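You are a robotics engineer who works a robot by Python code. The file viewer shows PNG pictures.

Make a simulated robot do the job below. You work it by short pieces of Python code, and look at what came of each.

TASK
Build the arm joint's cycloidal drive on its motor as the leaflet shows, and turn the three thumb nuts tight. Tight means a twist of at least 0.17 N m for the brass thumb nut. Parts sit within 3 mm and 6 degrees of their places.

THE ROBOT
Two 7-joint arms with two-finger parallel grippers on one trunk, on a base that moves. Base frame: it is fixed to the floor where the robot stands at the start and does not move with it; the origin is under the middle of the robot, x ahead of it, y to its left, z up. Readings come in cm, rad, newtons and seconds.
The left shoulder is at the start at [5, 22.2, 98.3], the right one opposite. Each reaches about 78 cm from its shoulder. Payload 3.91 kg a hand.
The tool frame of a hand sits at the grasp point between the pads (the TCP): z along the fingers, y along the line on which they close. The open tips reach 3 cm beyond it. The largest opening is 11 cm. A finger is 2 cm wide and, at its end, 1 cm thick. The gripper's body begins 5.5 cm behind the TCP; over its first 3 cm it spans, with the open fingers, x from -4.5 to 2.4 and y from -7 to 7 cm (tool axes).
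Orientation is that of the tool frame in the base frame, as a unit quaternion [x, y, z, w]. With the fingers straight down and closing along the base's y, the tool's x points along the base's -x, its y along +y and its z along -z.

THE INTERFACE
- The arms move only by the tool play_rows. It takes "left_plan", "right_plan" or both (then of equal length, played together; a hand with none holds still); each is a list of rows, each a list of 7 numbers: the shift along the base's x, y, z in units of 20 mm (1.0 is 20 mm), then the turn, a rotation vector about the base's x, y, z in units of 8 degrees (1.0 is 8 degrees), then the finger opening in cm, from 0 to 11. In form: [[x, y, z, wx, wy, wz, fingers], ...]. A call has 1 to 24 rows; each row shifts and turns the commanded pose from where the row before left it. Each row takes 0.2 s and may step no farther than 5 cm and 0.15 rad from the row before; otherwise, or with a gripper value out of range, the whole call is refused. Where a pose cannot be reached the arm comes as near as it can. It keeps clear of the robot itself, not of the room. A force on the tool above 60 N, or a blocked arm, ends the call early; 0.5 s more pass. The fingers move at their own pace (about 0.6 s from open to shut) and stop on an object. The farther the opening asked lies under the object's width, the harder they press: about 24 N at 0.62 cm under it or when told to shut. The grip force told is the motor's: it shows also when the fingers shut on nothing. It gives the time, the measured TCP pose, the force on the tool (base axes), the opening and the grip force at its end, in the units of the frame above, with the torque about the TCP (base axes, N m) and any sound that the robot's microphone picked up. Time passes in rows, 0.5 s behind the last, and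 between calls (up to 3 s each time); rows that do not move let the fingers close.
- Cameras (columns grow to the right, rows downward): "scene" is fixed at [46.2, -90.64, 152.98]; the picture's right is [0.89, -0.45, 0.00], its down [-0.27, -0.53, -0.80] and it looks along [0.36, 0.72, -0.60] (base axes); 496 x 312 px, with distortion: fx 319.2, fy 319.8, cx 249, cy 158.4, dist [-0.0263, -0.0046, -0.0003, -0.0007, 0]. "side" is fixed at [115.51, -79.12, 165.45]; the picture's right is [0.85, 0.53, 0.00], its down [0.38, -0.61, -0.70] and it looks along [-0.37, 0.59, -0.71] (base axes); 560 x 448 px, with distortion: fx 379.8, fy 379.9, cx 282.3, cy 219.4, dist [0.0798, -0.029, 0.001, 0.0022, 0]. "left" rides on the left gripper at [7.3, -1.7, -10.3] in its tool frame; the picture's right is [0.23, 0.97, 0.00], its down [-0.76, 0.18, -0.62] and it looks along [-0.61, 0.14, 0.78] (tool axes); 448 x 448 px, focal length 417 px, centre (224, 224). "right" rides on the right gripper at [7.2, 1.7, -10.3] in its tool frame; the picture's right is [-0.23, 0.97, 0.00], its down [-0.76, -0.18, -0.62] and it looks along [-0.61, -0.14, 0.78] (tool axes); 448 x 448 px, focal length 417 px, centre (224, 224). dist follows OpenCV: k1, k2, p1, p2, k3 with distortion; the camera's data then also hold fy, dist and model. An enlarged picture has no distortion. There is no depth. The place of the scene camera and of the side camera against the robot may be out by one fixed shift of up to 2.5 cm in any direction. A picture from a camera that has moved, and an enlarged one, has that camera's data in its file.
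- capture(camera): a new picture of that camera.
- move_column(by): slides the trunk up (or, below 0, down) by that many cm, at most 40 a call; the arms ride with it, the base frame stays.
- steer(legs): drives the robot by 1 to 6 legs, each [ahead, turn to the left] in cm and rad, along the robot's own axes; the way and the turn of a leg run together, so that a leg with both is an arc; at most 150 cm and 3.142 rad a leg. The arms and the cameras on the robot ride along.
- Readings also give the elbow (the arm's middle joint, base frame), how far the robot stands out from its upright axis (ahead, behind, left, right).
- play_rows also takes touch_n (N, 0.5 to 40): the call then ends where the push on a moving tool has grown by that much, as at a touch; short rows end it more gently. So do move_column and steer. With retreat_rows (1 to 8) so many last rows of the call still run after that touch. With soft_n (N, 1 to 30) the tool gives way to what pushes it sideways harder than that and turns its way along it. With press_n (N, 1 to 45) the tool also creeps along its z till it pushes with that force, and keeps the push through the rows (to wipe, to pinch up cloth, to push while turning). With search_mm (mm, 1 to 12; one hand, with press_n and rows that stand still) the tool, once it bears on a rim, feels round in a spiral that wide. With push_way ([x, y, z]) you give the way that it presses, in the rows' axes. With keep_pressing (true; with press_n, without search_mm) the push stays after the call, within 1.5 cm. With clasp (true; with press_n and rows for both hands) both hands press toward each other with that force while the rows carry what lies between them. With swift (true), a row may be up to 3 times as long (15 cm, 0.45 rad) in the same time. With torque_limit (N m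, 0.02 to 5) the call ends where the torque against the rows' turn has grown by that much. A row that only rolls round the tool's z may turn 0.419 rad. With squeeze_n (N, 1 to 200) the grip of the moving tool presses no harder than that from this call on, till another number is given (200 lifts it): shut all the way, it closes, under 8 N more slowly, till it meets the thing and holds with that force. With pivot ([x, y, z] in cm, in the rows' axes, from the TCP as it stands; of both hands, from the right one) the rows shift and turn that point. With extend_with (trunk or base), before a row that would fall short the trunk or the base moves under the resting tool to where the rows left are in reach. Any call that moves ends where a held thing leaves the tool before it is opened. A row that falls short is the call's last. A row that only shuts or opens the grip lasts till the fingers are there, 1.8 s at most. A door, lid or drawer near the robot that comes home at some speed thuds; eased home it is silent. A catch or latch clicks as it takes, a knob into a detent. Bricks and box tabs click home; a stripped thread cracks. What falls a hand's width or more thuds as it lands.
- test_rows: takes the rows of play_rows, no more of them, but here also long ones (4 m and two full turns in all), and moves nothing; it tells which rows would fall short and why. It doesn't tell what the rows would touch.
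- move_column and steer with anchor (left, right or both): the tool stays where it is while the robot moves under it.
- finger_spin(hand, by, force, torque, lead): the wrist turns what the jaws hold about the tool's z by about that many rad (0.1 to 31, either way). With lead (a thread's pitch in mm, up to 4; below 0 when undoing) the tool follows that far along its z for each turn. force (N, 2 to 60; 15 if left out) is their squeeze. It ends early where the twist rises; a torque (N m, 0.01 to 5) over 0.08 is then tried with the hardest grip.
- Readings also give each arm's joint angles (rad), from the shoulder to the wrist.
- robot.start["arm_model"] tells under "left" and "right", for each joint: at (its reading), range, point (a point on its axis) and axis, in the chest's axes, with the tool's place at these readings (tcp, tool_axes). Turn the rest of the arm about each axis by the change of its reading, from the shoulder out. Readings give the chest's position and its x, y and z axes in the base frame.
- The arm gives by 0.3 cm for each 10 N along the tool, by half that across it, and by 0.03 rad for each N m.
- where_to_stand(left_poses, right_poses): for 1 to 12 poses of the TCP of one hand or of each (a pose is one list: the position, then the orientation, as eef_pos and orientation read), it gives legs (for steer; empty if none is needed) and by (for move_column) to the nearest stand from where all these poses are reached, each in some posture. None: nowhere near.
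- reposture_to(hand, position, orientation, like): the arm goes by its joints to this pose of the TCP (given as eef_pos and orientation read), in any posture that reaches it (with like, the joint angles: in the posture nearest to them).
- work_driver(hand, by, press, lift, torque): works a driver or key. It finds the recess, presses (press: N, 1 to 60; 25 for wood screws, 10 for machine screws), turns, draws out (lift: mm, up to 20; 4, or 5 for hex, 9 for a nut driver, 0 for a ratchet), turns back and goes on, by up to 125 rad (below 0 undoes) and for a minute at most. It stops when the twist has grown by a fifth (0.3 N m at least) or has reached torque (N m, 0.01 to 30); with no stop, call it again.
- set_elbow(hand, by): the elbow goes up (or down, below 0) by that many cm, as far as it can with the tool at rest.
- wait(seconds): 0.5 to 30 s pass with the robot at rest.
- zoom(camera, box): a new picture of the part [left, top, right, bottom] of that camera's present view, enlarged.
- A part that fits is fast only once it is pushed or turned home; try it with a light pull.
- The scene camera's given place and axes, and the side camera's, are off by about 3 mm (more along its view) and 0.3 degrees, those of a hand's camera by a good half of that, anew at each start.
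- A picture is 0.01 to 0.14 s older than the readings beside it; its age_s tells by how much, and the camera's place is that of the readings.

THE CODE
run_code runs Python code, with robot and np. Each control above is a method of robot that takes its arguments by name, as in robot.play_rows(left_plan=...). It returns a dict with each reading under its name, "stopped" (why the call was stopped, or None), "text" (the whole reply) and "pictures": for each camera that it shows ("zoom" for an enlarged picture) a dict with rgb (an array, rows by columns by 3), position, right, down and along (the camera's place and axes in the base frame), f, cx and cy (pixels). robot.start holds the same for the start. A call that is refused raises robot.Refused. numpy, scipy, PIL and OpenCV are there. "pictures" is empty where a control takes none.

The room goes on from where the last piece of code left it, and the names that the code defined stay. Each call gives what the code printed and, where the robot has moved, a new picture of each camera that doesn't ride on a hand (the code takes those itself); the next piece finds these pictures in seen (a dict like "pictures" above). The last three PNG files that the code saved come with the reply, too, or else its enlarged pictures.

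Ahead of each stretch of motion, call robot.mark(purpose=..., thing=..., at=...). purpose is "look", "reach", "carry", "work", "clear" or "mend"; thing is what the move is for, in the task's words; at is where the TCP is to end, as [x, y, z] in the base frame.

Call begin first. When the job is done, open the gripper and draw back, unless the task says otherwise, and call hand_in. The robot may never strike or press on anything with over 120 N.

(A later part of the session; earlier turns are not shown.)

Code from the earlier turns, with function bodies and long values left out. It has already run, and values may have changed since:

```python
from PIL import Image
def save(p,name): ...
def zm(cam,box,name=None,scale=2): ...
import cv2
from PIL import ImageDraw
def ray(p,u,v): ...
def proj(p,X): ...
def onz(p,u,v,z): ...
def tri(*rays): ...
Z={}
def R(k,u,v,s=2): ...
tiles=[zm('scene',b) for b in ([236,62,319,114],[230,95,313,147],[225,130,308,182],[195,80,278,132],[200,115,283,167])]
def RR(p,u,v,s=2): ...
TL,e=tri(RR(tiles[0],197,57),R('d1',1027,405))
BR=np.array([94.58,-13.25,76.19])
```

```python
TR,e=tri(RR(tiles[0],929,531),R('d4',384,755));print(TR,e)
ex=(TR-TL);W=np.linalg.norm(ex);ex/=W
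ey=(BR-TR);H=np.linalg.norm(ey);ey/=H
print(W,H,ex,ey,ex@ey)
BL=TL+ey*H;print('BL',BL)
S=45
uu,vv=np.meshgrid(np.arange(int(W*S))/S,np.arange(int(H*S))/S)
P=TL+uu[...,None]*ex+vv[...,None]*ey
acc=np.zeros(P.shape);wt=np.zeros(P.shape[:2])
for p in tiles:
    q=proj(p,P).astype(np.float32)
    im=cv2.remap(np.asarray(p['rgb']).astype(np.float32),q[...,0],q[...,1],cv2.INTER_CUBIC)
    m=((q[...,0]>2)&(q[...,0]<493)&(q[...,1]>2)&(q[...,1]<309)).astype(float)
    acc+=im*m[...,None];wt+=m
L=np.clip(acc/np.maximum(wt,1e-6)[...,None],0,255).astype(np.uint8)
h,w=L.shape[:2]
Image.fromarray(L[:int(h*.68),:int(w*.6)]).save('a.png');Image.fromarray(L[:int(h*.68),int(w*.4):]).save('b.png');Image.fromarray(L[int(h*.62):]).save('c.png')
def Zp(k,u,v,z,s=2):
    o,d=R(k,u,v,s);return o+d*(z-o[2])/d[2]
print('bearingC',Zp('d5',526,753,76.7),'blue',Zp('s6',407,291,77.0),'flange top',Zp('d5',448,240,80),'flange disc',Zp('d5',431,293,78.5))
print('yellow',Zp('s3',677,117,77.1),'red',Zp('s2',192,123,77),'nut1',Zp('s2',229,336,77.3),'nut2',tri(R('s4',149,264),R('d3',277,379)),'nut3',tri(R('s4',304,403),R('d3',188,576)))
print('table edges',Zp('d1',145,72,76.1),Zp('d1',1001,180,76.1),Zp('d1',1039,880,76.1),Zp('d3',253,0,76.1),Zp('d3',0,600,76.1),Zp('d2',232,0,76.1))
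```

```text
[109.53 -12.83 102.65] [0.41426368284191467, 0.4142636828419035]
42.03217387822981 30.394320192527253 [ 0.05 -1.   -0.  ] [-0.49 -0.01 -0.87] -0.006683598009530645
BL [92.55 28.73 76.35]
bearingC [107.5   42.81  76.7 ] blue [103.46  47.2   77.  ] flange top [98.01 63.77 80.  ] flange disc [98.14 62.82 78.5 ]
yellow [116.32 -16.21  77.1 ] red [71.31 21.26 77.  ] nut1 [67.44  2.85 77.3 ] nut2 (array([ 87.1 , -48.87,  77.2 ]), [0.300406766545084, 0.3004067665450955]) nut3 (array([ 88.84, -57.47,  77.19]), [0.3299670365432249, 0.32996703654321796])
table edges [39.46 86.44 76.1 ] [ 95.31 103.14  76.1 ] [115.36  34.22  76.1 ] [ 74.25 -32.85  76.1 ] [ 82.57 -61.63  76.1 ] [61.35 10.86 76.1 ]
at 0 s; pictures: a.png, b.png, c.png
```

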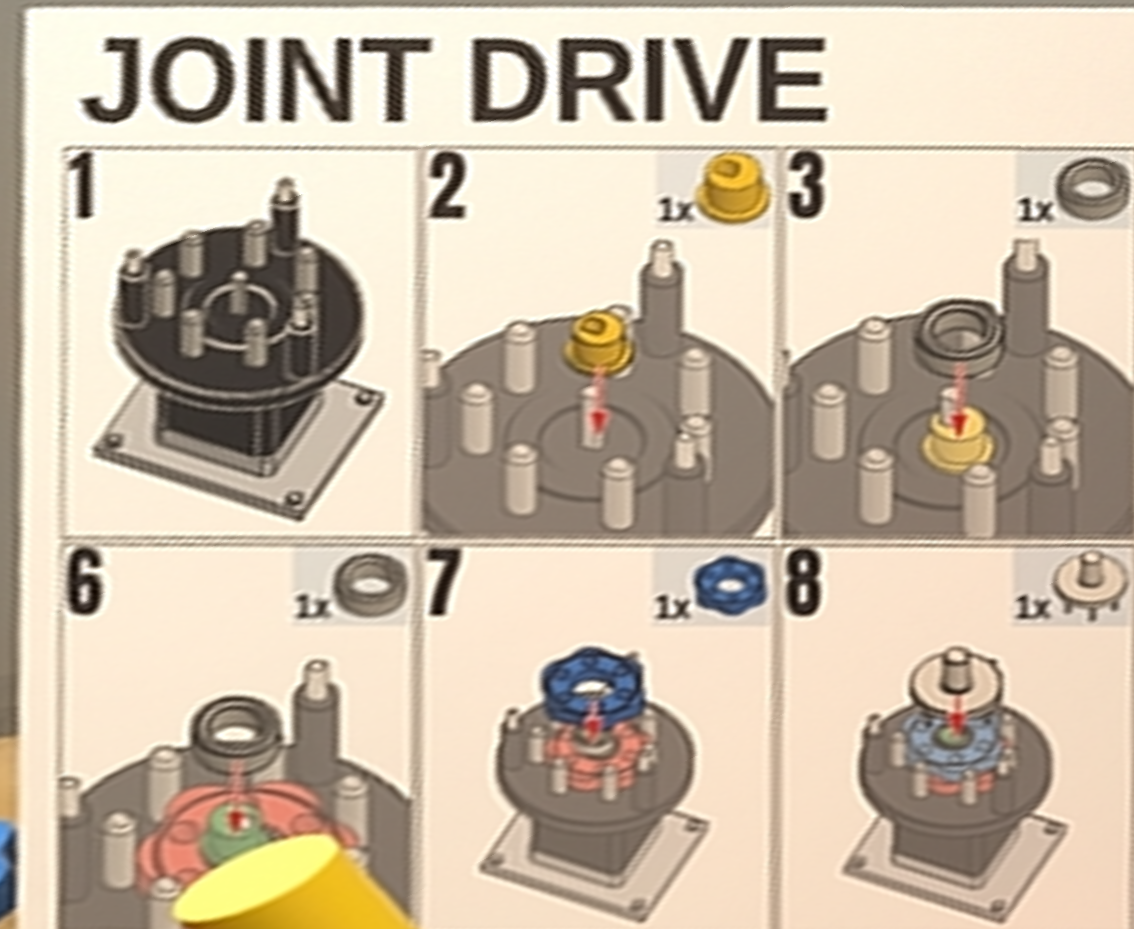

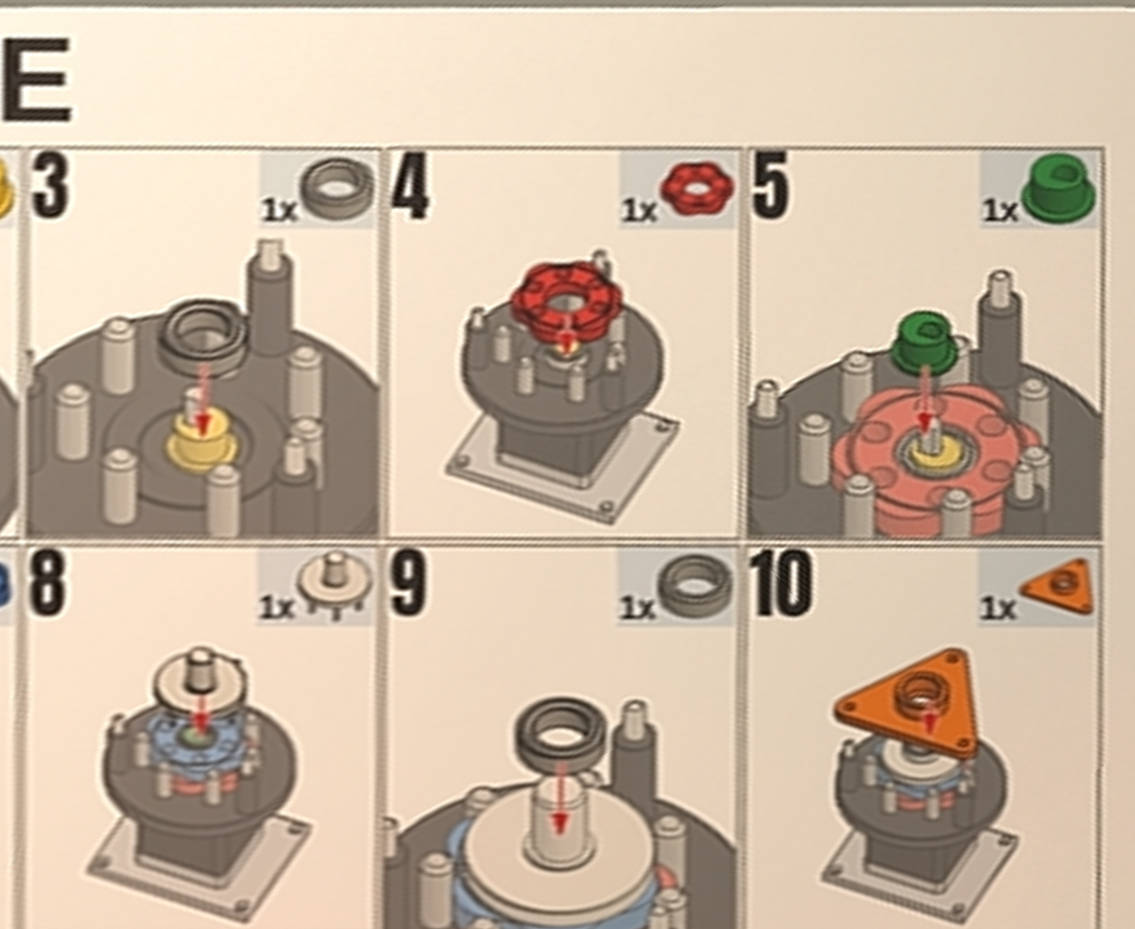

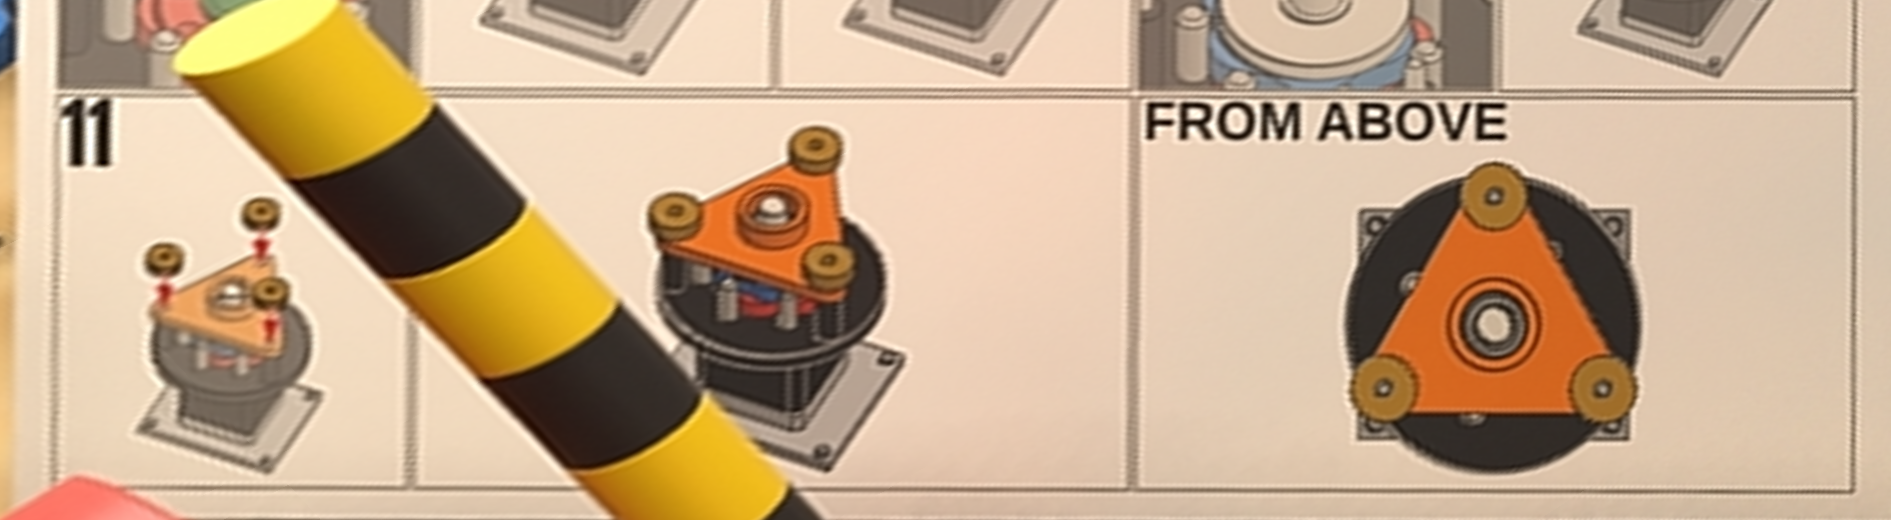

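```python
CAM={'scene':dict(position=[46.2,-90.64,152.98],W=496,H=312),'side':dict(W=560,H=448)}
SP=robot.start['pictures']
print({c:{k:v for k,v in SP[c].items() if k!='rgb'} for c in SP})
def zat(cam,X,k=6,pic=None):
    p=pic if pic is not None else SP[cam]
    Xc=np.asarray(X,float)-np.array(p['position'])
    x,y,z=Xc@np.array(p['right']),Xc@np.array(p['down']),Xc@np.array(p['along'])
    u,v=p['cx']+p['f']*x/z,p['cy']+p['f']*y/z
    Hh,Ww=np.asarray(p['rgb']).shape[:2]
    w,h=Ww/k,Hh/k
    l=min(max(u-w/2,0),Ww-w);t=min(max(v-h/2,0),Hh-h)
    return zm(cam,[float(l),float(t),float(l+w),float(t+h)])
def ortho(p,c,half,S=100):
    # top view of plane z=c[2]; image up = +x, image left = +y
    n=int(2*half*S)
    a=(np.arange(n)+0.5)/S-half
    uu,vv=np.meshgrid(a,a)
    P=np.stack([c[0]-vv,c[1]-uu,np.full_like(uu,c[2])],-1)
    q=proj(p,P).astype(np.float32)
    return np.clip(cv2.remap(np.asarray(p['rgb']).astype(np.float32),q[...,0],q[...,1],cv2.INTER_CUBIC),0,255).astype(np.uint8)
def show(p,name,s=2):
    im=Image.fromarray(np.asarray(p['rgb']).astype(np.uint8));im.resize((im.width*s,im.height*s),Image.LANCZOS).save(name)
M0=np.array([66.67,37.73,84.])
Z['ms']=zat('scene',M0,12);show(Z['ms'],'a.png')
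Z['md']=zat('side',M0,12);show(Z['md'],'b.png')
print(Z['ms']['f'],Z['md']['f'])
row=[]
for X in ([116.32,-16.21,77.1],[76.46,-18.34,77.08]):
    row.append(np.hstack([ortho(zat(c,X,12),X,1.5,150) for c in('scene','side')]))
Image.fromarray(np.vstack(row)).save('c.png')
```

```text
{'scene': {'position': array([ 46.2 , -90.64, 152.98]), 'right': array([ 0.89, -0.45,  0.  ]), 'down': array([-0.27, -0.53, -0.8 ]), 'along': array([ 0.36,  0.72, -0.6 ]), 'f': 319.2, 'cx': 249.0, 'cy': 158.4, 'fy': 319.8, 'dist': array([-0.03, -0.  , -0.  , -0.  ,  0.  ]), 'model': 'radial', 'age_s': 0.112}, 'right': {'position': array([ 32.59,  -5.41, 125.07]), 'right': array([ 0.23,  0.97, -0.  ]), 'down': array([ 0.76, -0.18,  0.62]), 'along': array([ 0.61, -0.14, -0.78]), 'f': 417.4, 'cx': 224.0, 'cy': 224.0, 'age_s': 0.051}, 'left': {'position': array([ 23.32,  13.6 , 127.63]), 'right': array([-0.23,  0.97, -0.  ]), 'down': array([0.76, 0.18, 0.62]), 'along': array([ 0.61,  0.14, -0.78]), 'f': 417.4, 'cx': 224.0, 'cy': 224.0, 'age_s': 0.052}, 'side': {'position': array([115.51, -79.12, 165.45]), 'right': array([0.85, 0.53, 0.  ]), 'down': array([ 0.38, -0.61, -0.7 ]), 'along': array([-0.37,  0.59, -0.71]), 'f': 379.8, 'cx': 282.3, 'cy': 219.4, 'fy': 379.9, 'dist': array([ 0.08, -0.03,  0.  ,  0.  ,  0.  ]), 'model': 'radial', 'age_s': 0.082}}
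3806.8 4560.9
at 0 s; pictures: a.png, b.png, c.png
```

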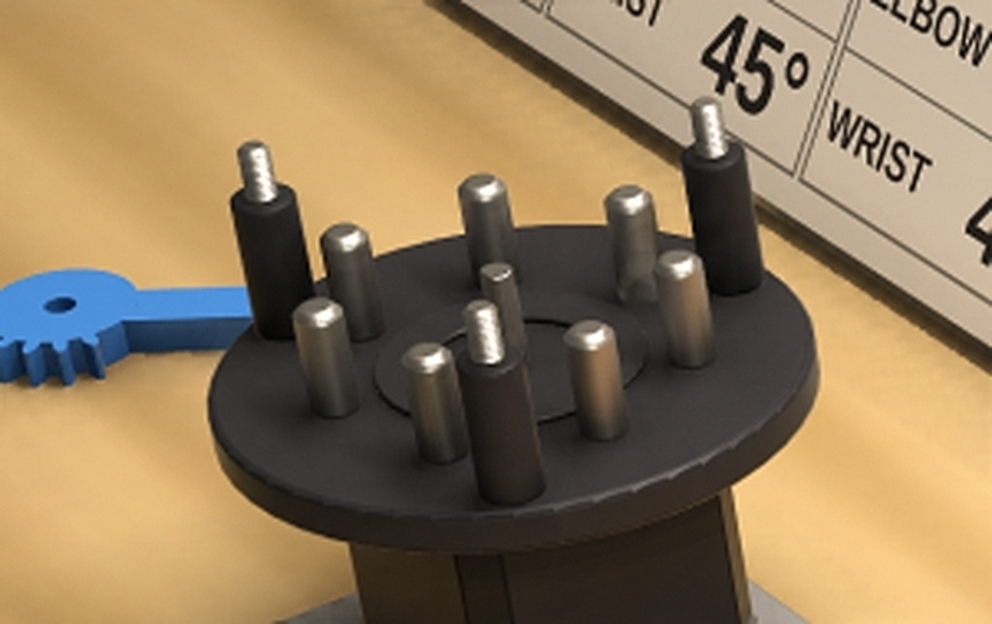

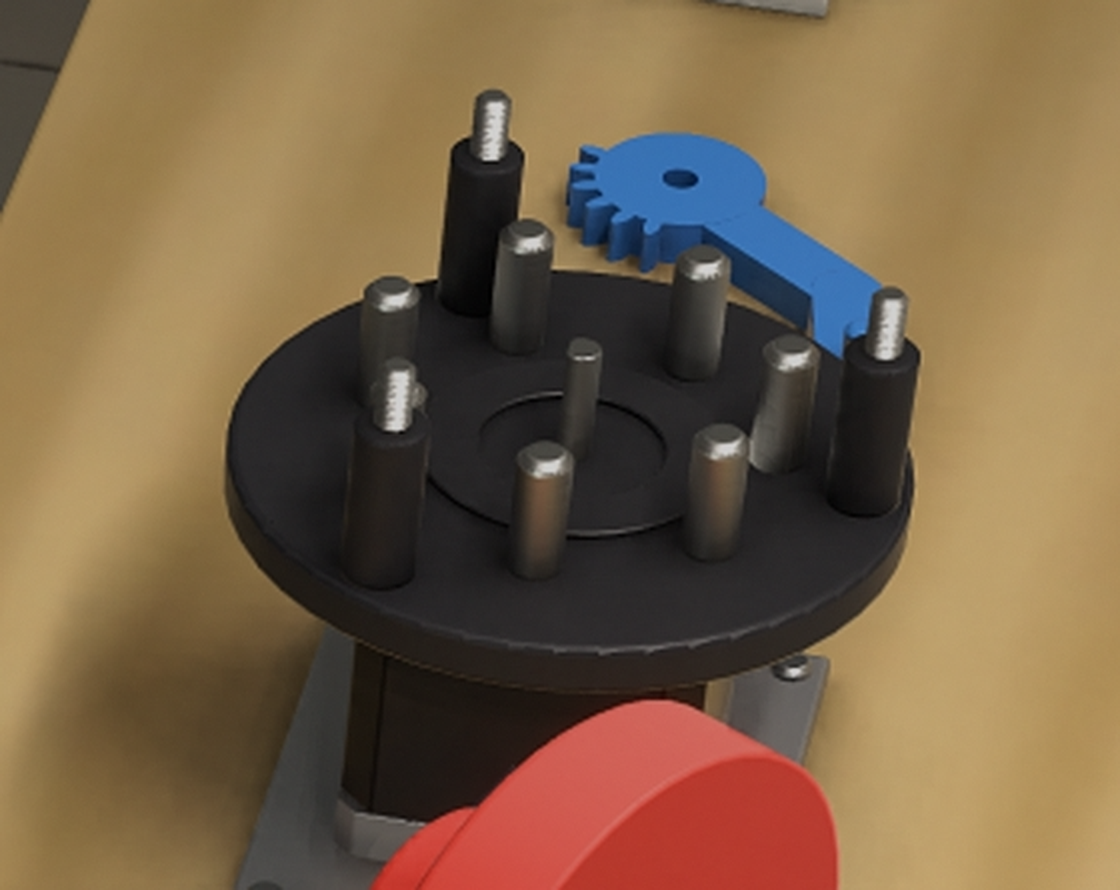

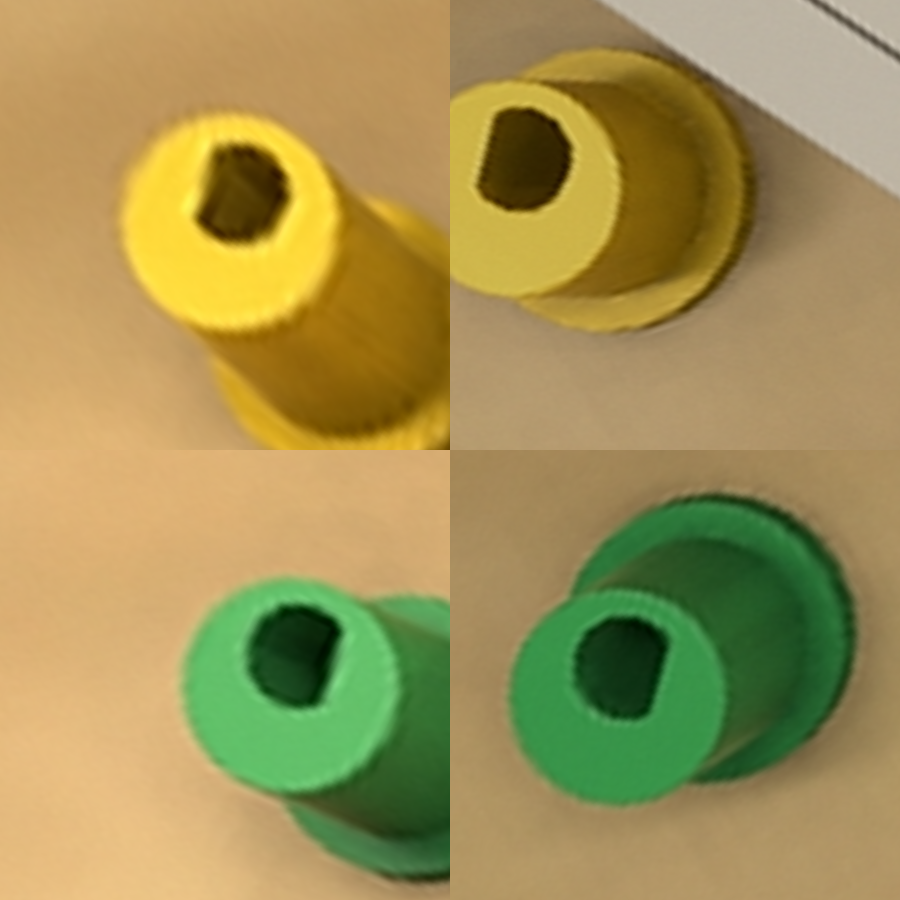

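```python
Z['r1']=zm('side',[40,0,300,300],'a.png')
Z['r2']=zm('side',[130,0,250,120],'b.png')
Z['r3']=zm('scene',[0,0,200,312],'c.png')
```

```text
at 0 s; pictures: a.png, b.png, c.png
```

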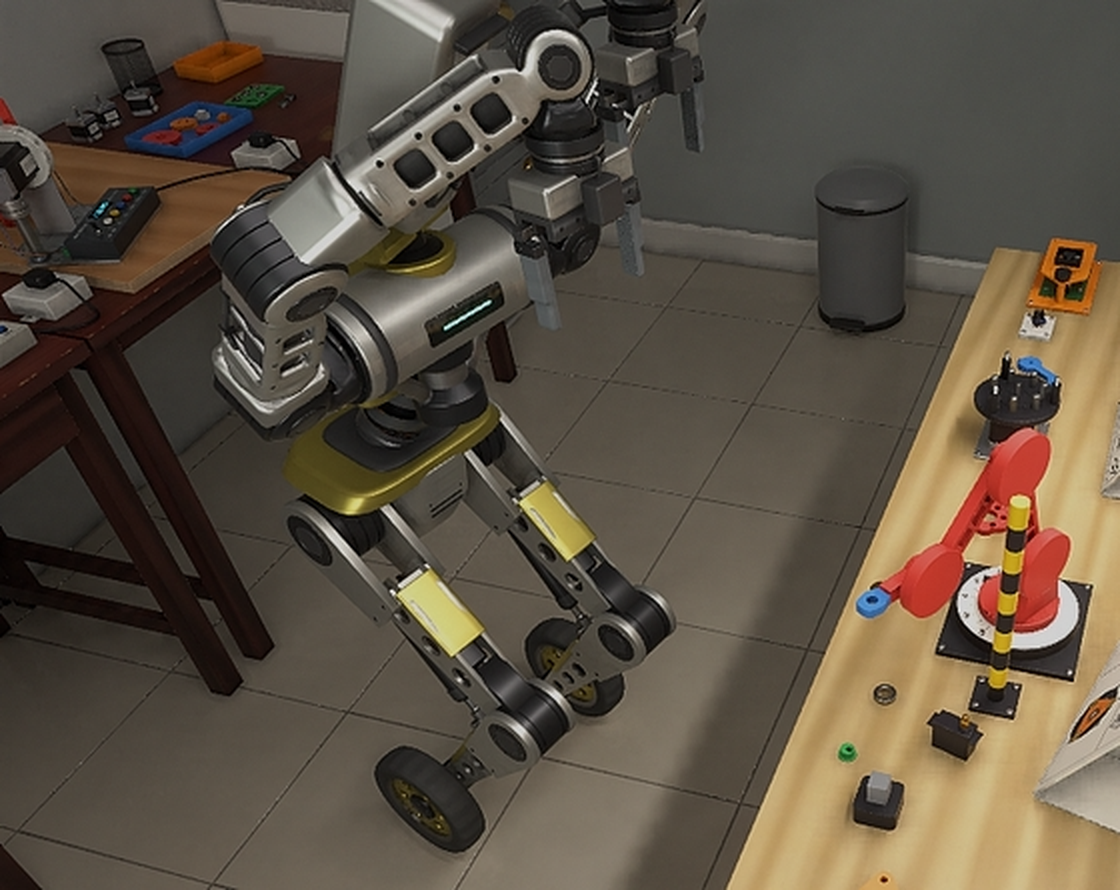

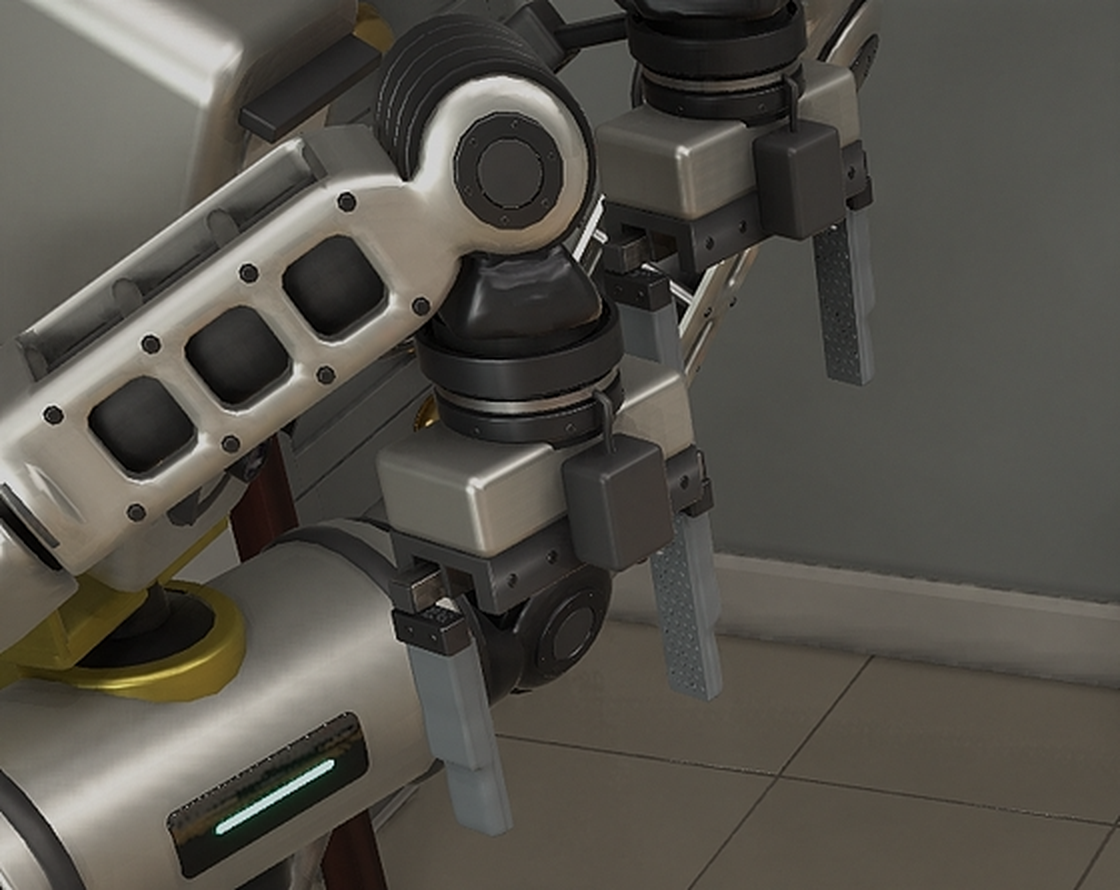

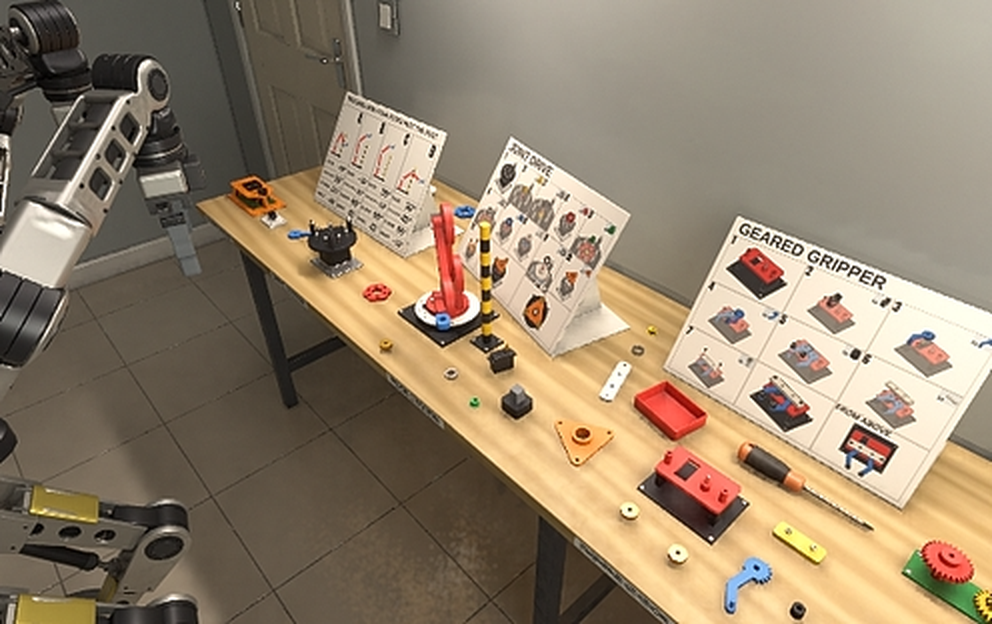

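```python
for c,n in(('left','a.png'),('right','b.png')):
    p=robot.capture(camera=c)['pictures'][c];show(p,n);Z['h0'+c]=p
Z['r4']=zm('side',[250,0,560,200],'c.png')
```

```text
at 0 s; pictures: a.png, b.png, c.png
```

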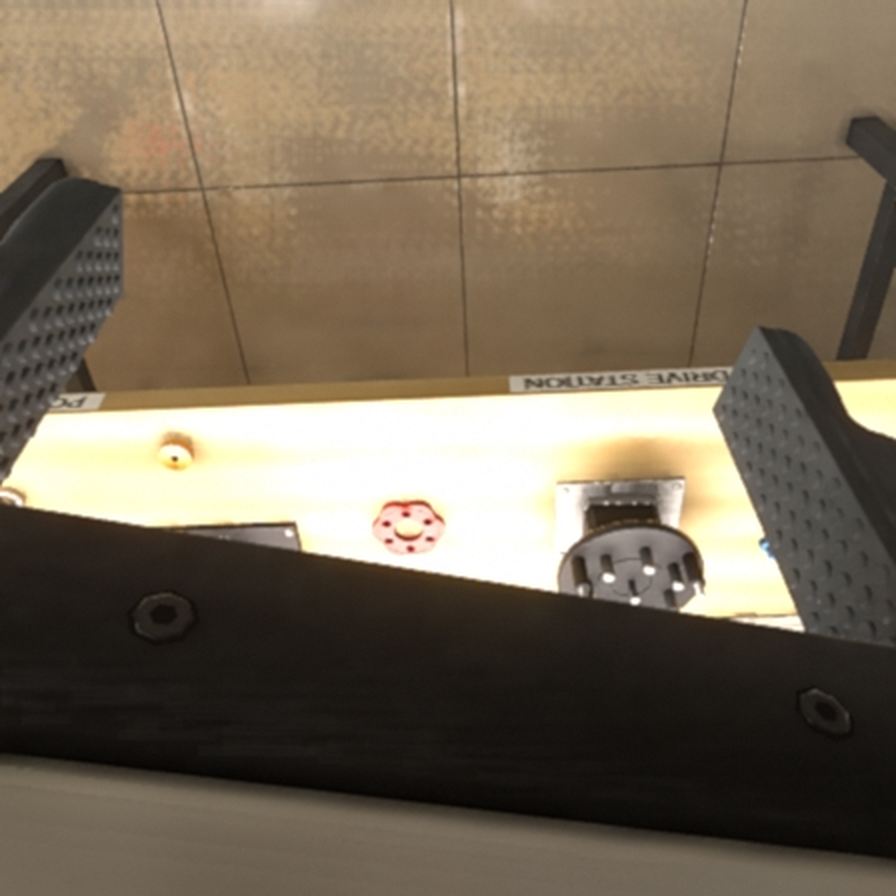

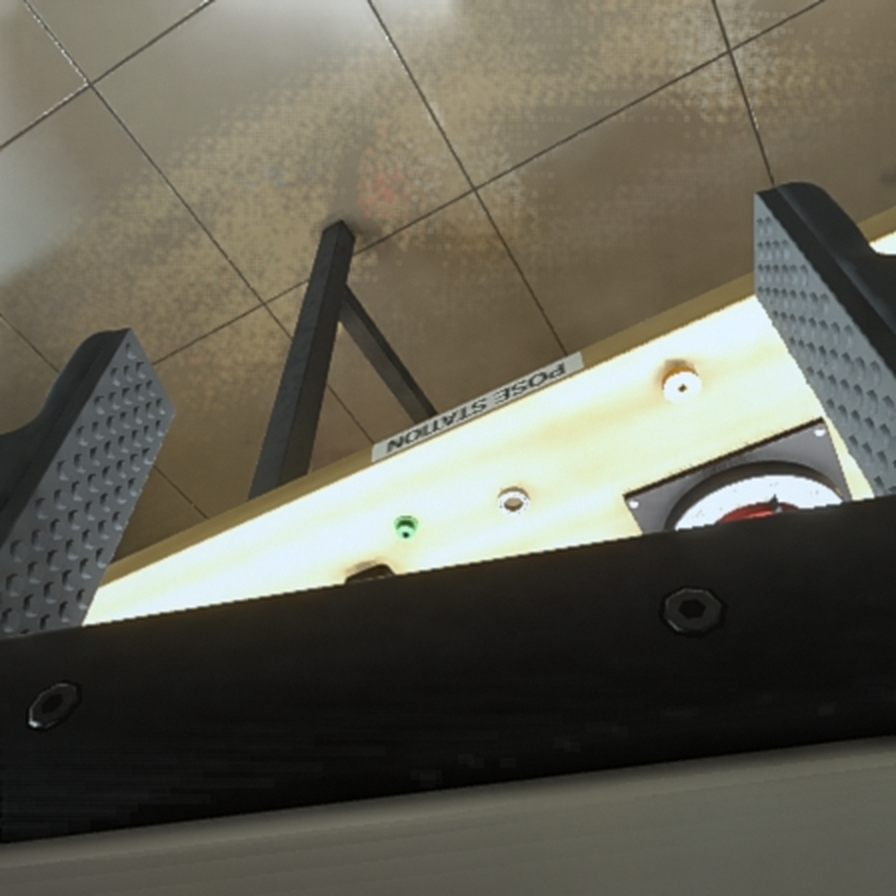

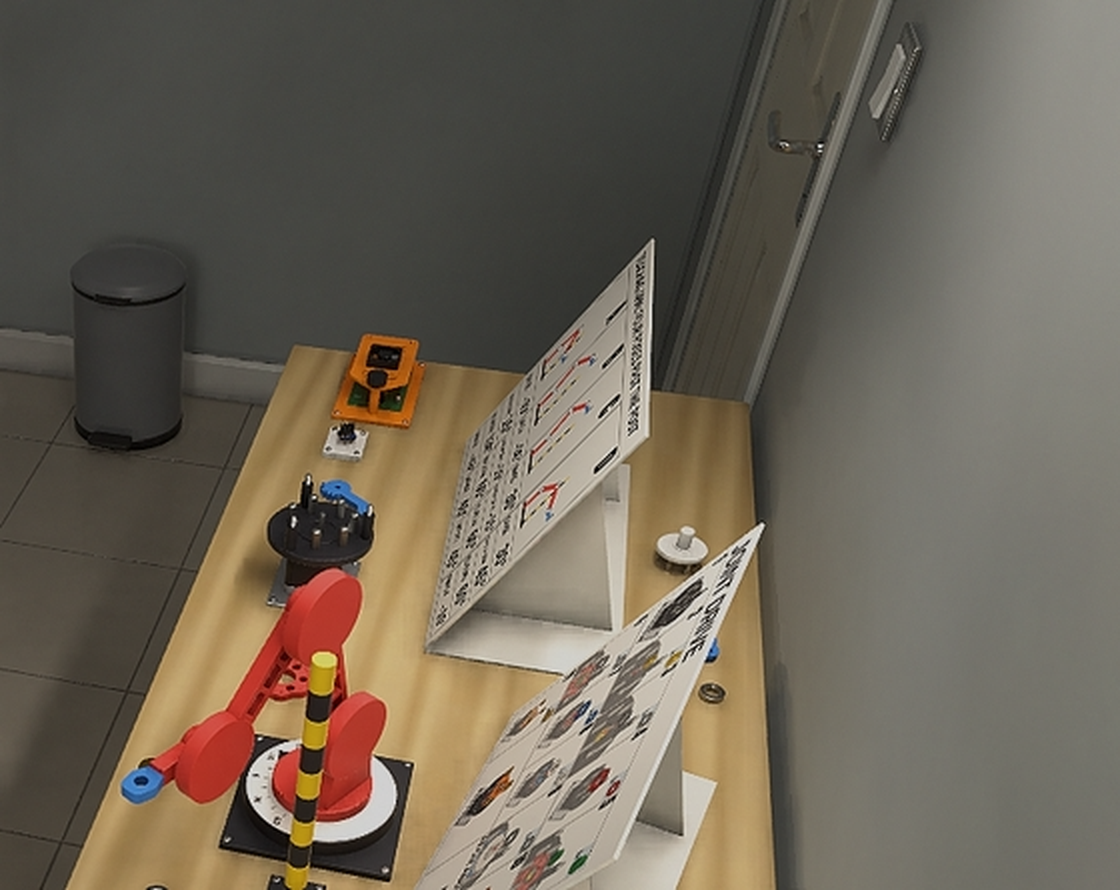

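```python
Z['hl1']=zm('left',[265,225,360,320],'a.png')
Z['hl2']=zm('left',[70,180,240,350],'b.png')
Z['hr1']=zm('right',[185,130,365,310],'c.png')
for k in('hl1','hl2','hr1'):print({a:b for a,b in Z[k].items() if a!='rgb'})
```

```text
{'position': array([ 23.32,  13.6 , 127.63]), 'right': array([-0.23,  0.97, -0.  ]), 'down': array([0.76, 0.18, 0.62]), 'along': array([ 0.61,  0.14, -0.78]), 'f': 1968.2, 'cx': -193.3, 'cy': -4.7, 'age_s': 0.052}
{'position': array([ 23.32,  13.6 , 127.63]), 'right': array([-0.23,  0.97, -0.  ]), 'down': array([0.76, 0.18, 0.62]), 'along': array([ 0.61,  0.14, -0.78]), 'f': 1099.9, 'cx': 405.8, 'cy': 116.0, 'age_s': 0.052}
{'position': array([ 32.59,  -5.41, 125.07]), 'right': array([ 0.23,  0.97, -0.  ]), 'down': array([ 0.76, -0.18,  0.62]), 'along': array([ 0.61, -0.14, -0.78]), 'f': 1038.8, 'cx': 97.1, 'cy': 234.0, 'age_s': 0.051}
at 0 s; pictures: a.png, b.png, c.png
```

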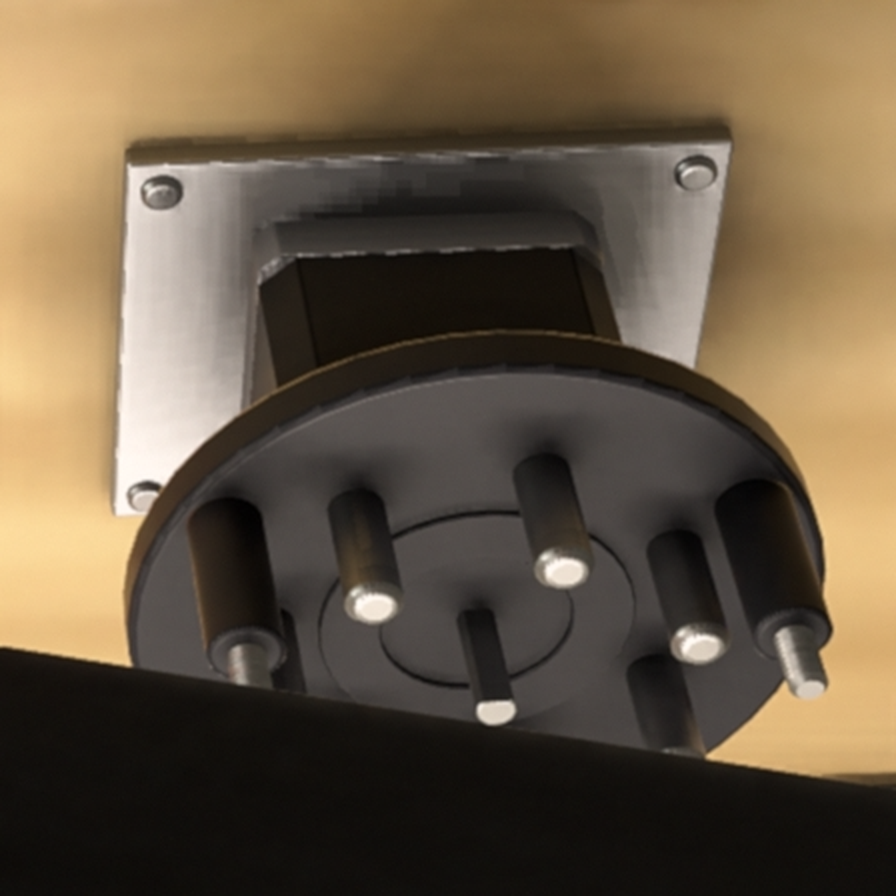

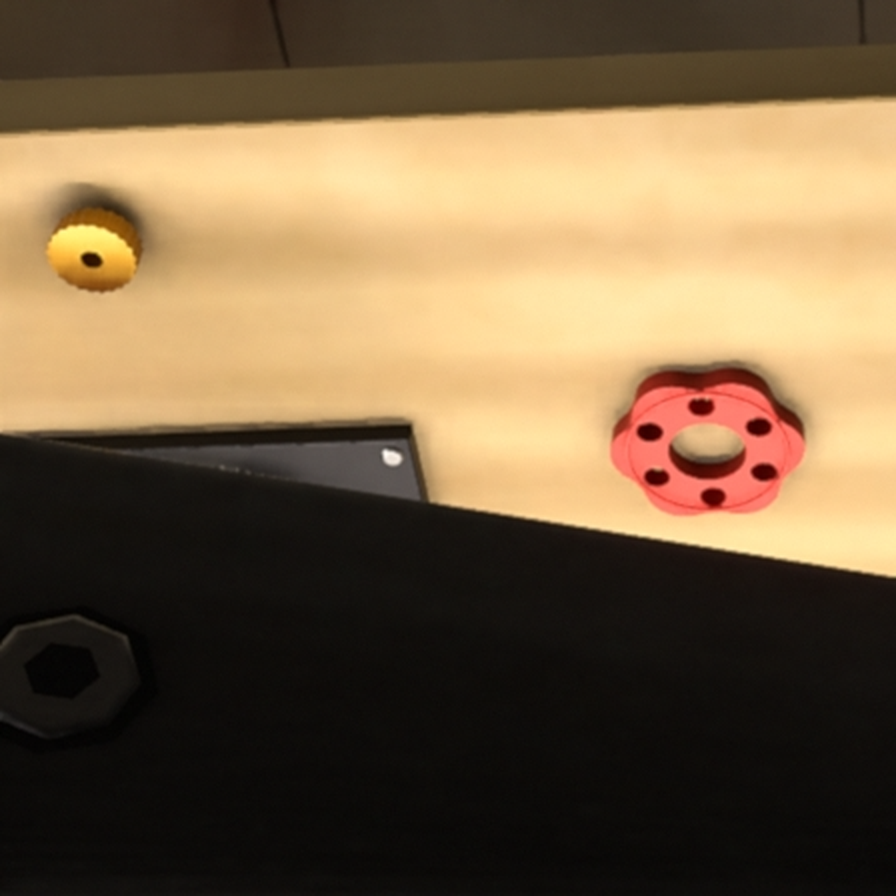

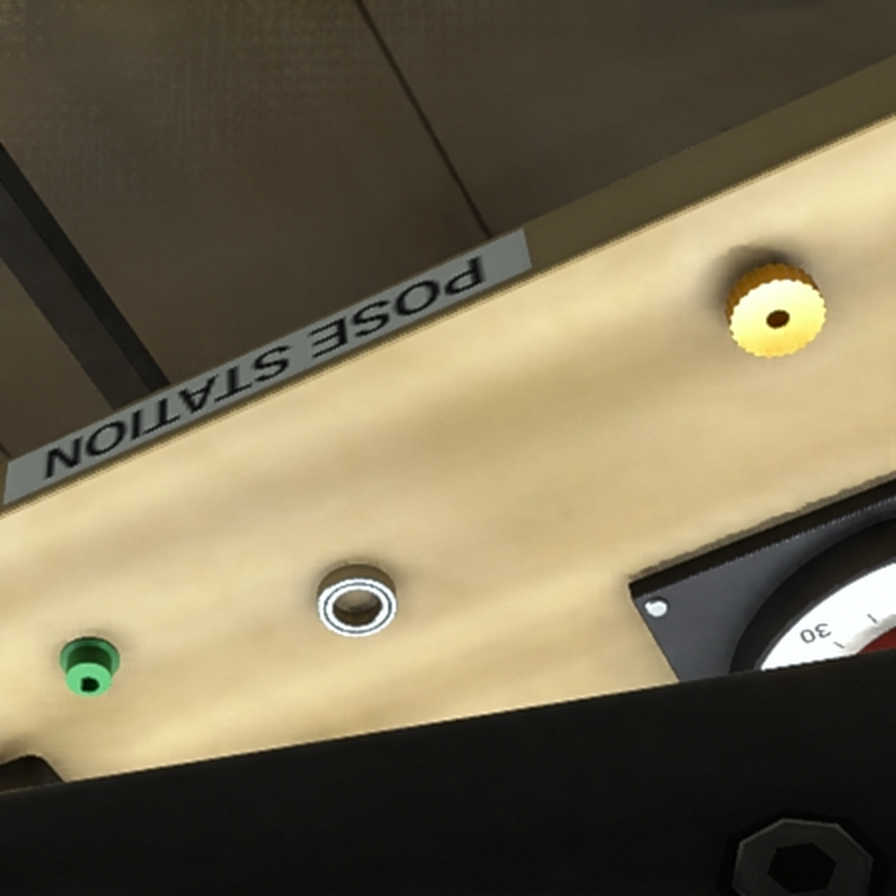

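```python
from scipy.optimize import least_squares
from scipy.spatial.transform import Rotation as Rot
camof={}
for k in Z:
    camof[k]='scene' if (k[0]=='s' or k in('ms','r3')) else 'side'
for k in('hl1','hl2','h0left'):camof[k]='left'
for k in('hr1','h0right'):camof[k]='right'
OBS={
'stud1':[('ms',254,147),('md',492,96),('hl1',810,688)],
'stud2':[('ms',705,102),('md',890,294)],
'stud3':[('ms',481,305),('md',399,364)],
'shaft':[('ms',496,270),('md',584,348),('hl1',495,712)],
'pa':[('ms',345,231),('md',528,229),('hl1',700,646)],
'pb':[('ms',483,180),('md',704,255)],
'pc':[('ms',629,191),('md',791,345)],
'pd':[('ms',678,257),('md',721,433)],
'pe':[('ms',589,327),('md',545,452)],
'pf':[('ms',427,350),('hl1',374,606)],
'pg':[('ms',317,304),('md',391,287),('hl1',563,571)],
'nut1':[('s2',228,335),('hl2',92,259),('hr1',778,318)],
'red':[('s2',192,123),('hl2',707,449)],
'bA':[('s2',496,457),('d2',265,343),('hr1',357,606)],
'green':[('s2',592,568),('d2',178,474),('hr1',88,681)],
't1':[('s2',293,204),('d2',458,48),('hl2',392,457)],
't2':[('s2',460,331),('d2',397,237),('hr1',656,607)],
't3':[('s2',678,215),('d2',692,295)],
'ps1':[('s2',639,359),('d2',473,371)],
'ps2':[('s2',694,326),('d2',554,386)],
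'bB':[('s3',619,199),('d3',1051,120)],
'ch1':[('s3',302,500),('d3',516,52)],
'ch2':[('s3',501,541),('d3',569,199)],
'nut2':[('s4',149,264),('d3',277,379)],
'nut3':[('s4',304,403),('d3',188,576)],
'g1':[('s4',190,191),('d3',402,384)],
'g2':[('s4',409,356),('d3',314,664)],
'g3':[('s4',516,241),('d3',532,730)],
'w1':[('s3',565,266),('d3',925,114)],
'w2':[('s3',491,390),('d3',730,122)],
'o1':[('s1',254,288),('d1',225,202)],
'o2':[('s1',373,249),('d1',354,216)],
'tc':[('s1',17,247),('d1',145,72)],
}
KN=[((38.69,-1.39,111.62),('r2',667,691)),((40.69,-1.39,111.62),('r2',708,699)),((29.64,20.75,114.28),('r2',828,380)),((31.64,20.75,114.28),('r2',862,385))]
def corr(p,c):
    # c: 3 shift (camera axes, cm) + 3 rotvec (camera axes, rad)
    A=np.stack([p['right'],p['down'],p['along']],1).astype(float)
    U,_,Vt=np.linalg.svd(A);A=U@Vt
    q=dict(p);q['position']=np.array(p['position'])+A@c[:3]
    B=A@Rot.from_rotvec(c[3:6]).as_matrix()
    q['right'],q['down'],q['along']=B[:,0],B[:,1],B[:,2]
    return q
names=list(OBS);cams=['scene','side','left','right']
X0=np.array([tri(*[R(*o) for o in OBS[n]])[0] for n in names])
def getp(k,x):
    i=cams.index(camof[k]);q=corr(Z[k],x[6*i:6*i+6])
    if i<2:q['position']=q['position']+x[24:27]
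    return q
def res(x):
    r=[];P={k:getp(k,x) for k in Z}
    for j,n in enumerate(names):
        for k,u,v in OBS[n]:
            r+=list((proj(P[k],x[27+3*j:30+3*j])*2+0.5-(u,v))/1.5)
    for X,(k,u,v) in KN:r+=list((proj(P[k],X)*2+0.5-(u,v))/5)
    for i in range(4):
        s=(.3,.3,.5,.005,.005,.005) if i<2 else (.2,.2,.25,.004,.004,.004)
        r+=list(x[6*i:6*i+6]/s)
    r+=list(x[24:27]/1.5)
    return np.array(r)
sol=least_squares(res,np.r_[np.zeros(27),X0.ravel()],loss='soft_l1',x_scale='jac')
x=sol.x;XB=x.copy()
np.set_printoptions(precision=3)
print(x[:24].reshape(4,6),x[24:27],np.sqrt(np.mean(sol.fun**2)))
PT={n:x[27+3*j:30+3*j] for j,n in enumerate(names)}
for n in names:print(n,PT[n])
def fix(p,cam):
    i=cams.index(cam);q=corr(p,XB[6*i:6*i+6])
    if i<2:q['position']=q['position']+XB[24:27]
    return q
c=np.mean([PT['p'+s] for s in 'abcdefg'],0);print(c)
for n in ['p'+s for s in 'abcdefg']+['stud1','stud2','stud3','shaft']:
    d=PT[n]-c;print(n,round(np.hypot(*d[:2]),3),round(np.degrees(np.arctan2(d[1],d[0])),1))
```

```text
[[-0.115 -0.174 -0.065  0.002 -0.002 -0.005]
 [-0.027  0.191 -0.081  0.001 -0.002  0.002]
 [-0.     0.052  0.14  -0.002 -0.001 -0.001]
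 [ 0.047 -0.008 -0.053  0.     0.001  0.001]] [-0.385 -0.442  1.494] 0.3539950926833569
stud1 [62.503 40.864 88.551]
stud2 [70.422 38.899 88.558]
stud3 [64.815 33.03  88.572]
shaft [65.932 37.601 86.776]
pa [63.706 40.036 86.902]
pb [66.473 40.811 86.944]
pc [68.808 39.13  86.969]
pd [68.969 36.249 86.97 ]
pe [66.843 34.365 86.95 ]
pf [64.014 34.894 86.893]
pg [62.604 37.364 86.923]
nut1 [66.75   2.69  79.227]
red [70.581 21.297 78.701]
bA [ 75.003 -10.19   78.603]
green [ 75.877 -18.84   78.924]
t1 [73.026 11.866 78.829]
t2 [76.856 -1.406 78.838]
t3 [90.099  2.417 78.863]
ps1 [83.694 -6.693 78.55 ]
ps2 [87.129 -5.529 78.482]
bB [109.835 -19.665  78.633]
ch1 [ 86.64  -29.751  78.597]
ch2 [ 92.72  -35.173  78.54 ]
nut2 [ 86.601 -49.378  79.222]
nut3 [ 88.363 -57.953  79.252]
g1 [ 91.057 -46.52   78.588]
g2 [ 94.34  -57.836  78.507]
g3 [102.79  -55.385  78.561]
w1 [104.711 -22.553  78.702]
w2 [ 97.152 -27.81   78.695]
o1 [52.29  70.951 78.477]
o2 [60.298 73.67  78.408]
tc [38.937 85.617 77.83 ]
[65.917 37.55  86.936]
pa 3.327 131.6
pb 3.309 80.3
pc 3.295 28.7
pd 3.318 -23.1
pe 3.317 -73.8
pf 3.267 -125.6
pg 3.318 -176.8
stud1 4.758 135.9
stud2 4.703 16.7
stud3 4.652 -103.7
shaft 0.053 73.4
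at 0 s; pictures: none, as the robot has not moved
```

```python
SP=dict(SP)
for k in Z: Z[k]=fix(Z[k],camof[k])
SP0=dict(SP)
def zfix(cam,X,k=12):
    # zoom on X (true base frame) with corrected camera
    if cam in('scene','side'):
        p0=fix(SP0[cam],cam)
    else:
        p0=fix(robot.capture(camera=cam)['pictures'][cam],cam)
    return fix(zat(cam,X,k,pic=p0),cam)
def circ(c,r,n=90):
    t=np.linspace(0,2*np.pi,n+1);return np.stack([c[0]+r*np.cos(t),c[1]+r*np.sin(t),np.full(n+1,c[2])],1)
def overlay(p,curves,name,s=2,col=(0,255,0),dots=True):
    im=Image.fromarray(np.asarray(p['rgb']).astype(np.uint8));im=im.resize((im.width*s,im.height*s),Image.LANCZOS)
    d=ImageDraw.Draw(im)
    for C in curves:
        q=(proj(p,np.atleast_2d(C))+0.5)*s-0.5
        if dots or len(q)==1:
            for u,v in q:d.ellipse([u-.8,v-.8,u+.8,v+.8],fill=col)
        else:d.line([tuple(a) for a in q],fill=col)
    if name:im.save(name)
    return im
MC=np.array([65.92,37.57])
TH=np.radians(16.2)
def pol(r,deg):return np.array([r*np.cos(np.radians(deg)),r*np.sin(np.radians(deg))])
zp=84.5
cur=[circ((*MC,zp),5.65),circ((*MC,zp+.1),2.5),circ((*MC,zp+.1),1.55),circ((*MC,86.8),.29,20)]
for k in range(7):
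    q=MC+pol(3.3,28.9+k*360/7);cur+=[circ((*q,zp),.43,20),circ((*q,86.75),.43,20)]
for k in range(3):
    q=MC+pol(4.7,16.2+k*120);cur+=[circ((*q,zp),.58,20),circ((*q,87.4),.58,20),circ((*q,88.45),.28,12)]
overlay(Z['ms'],cur,'a.png');overlay(Z['md'],cur,'b.png');overlay(Z['hl1'],cur,'c.png');
```

```text
at 0 s; pictures: a.png, b.png, c.png
```

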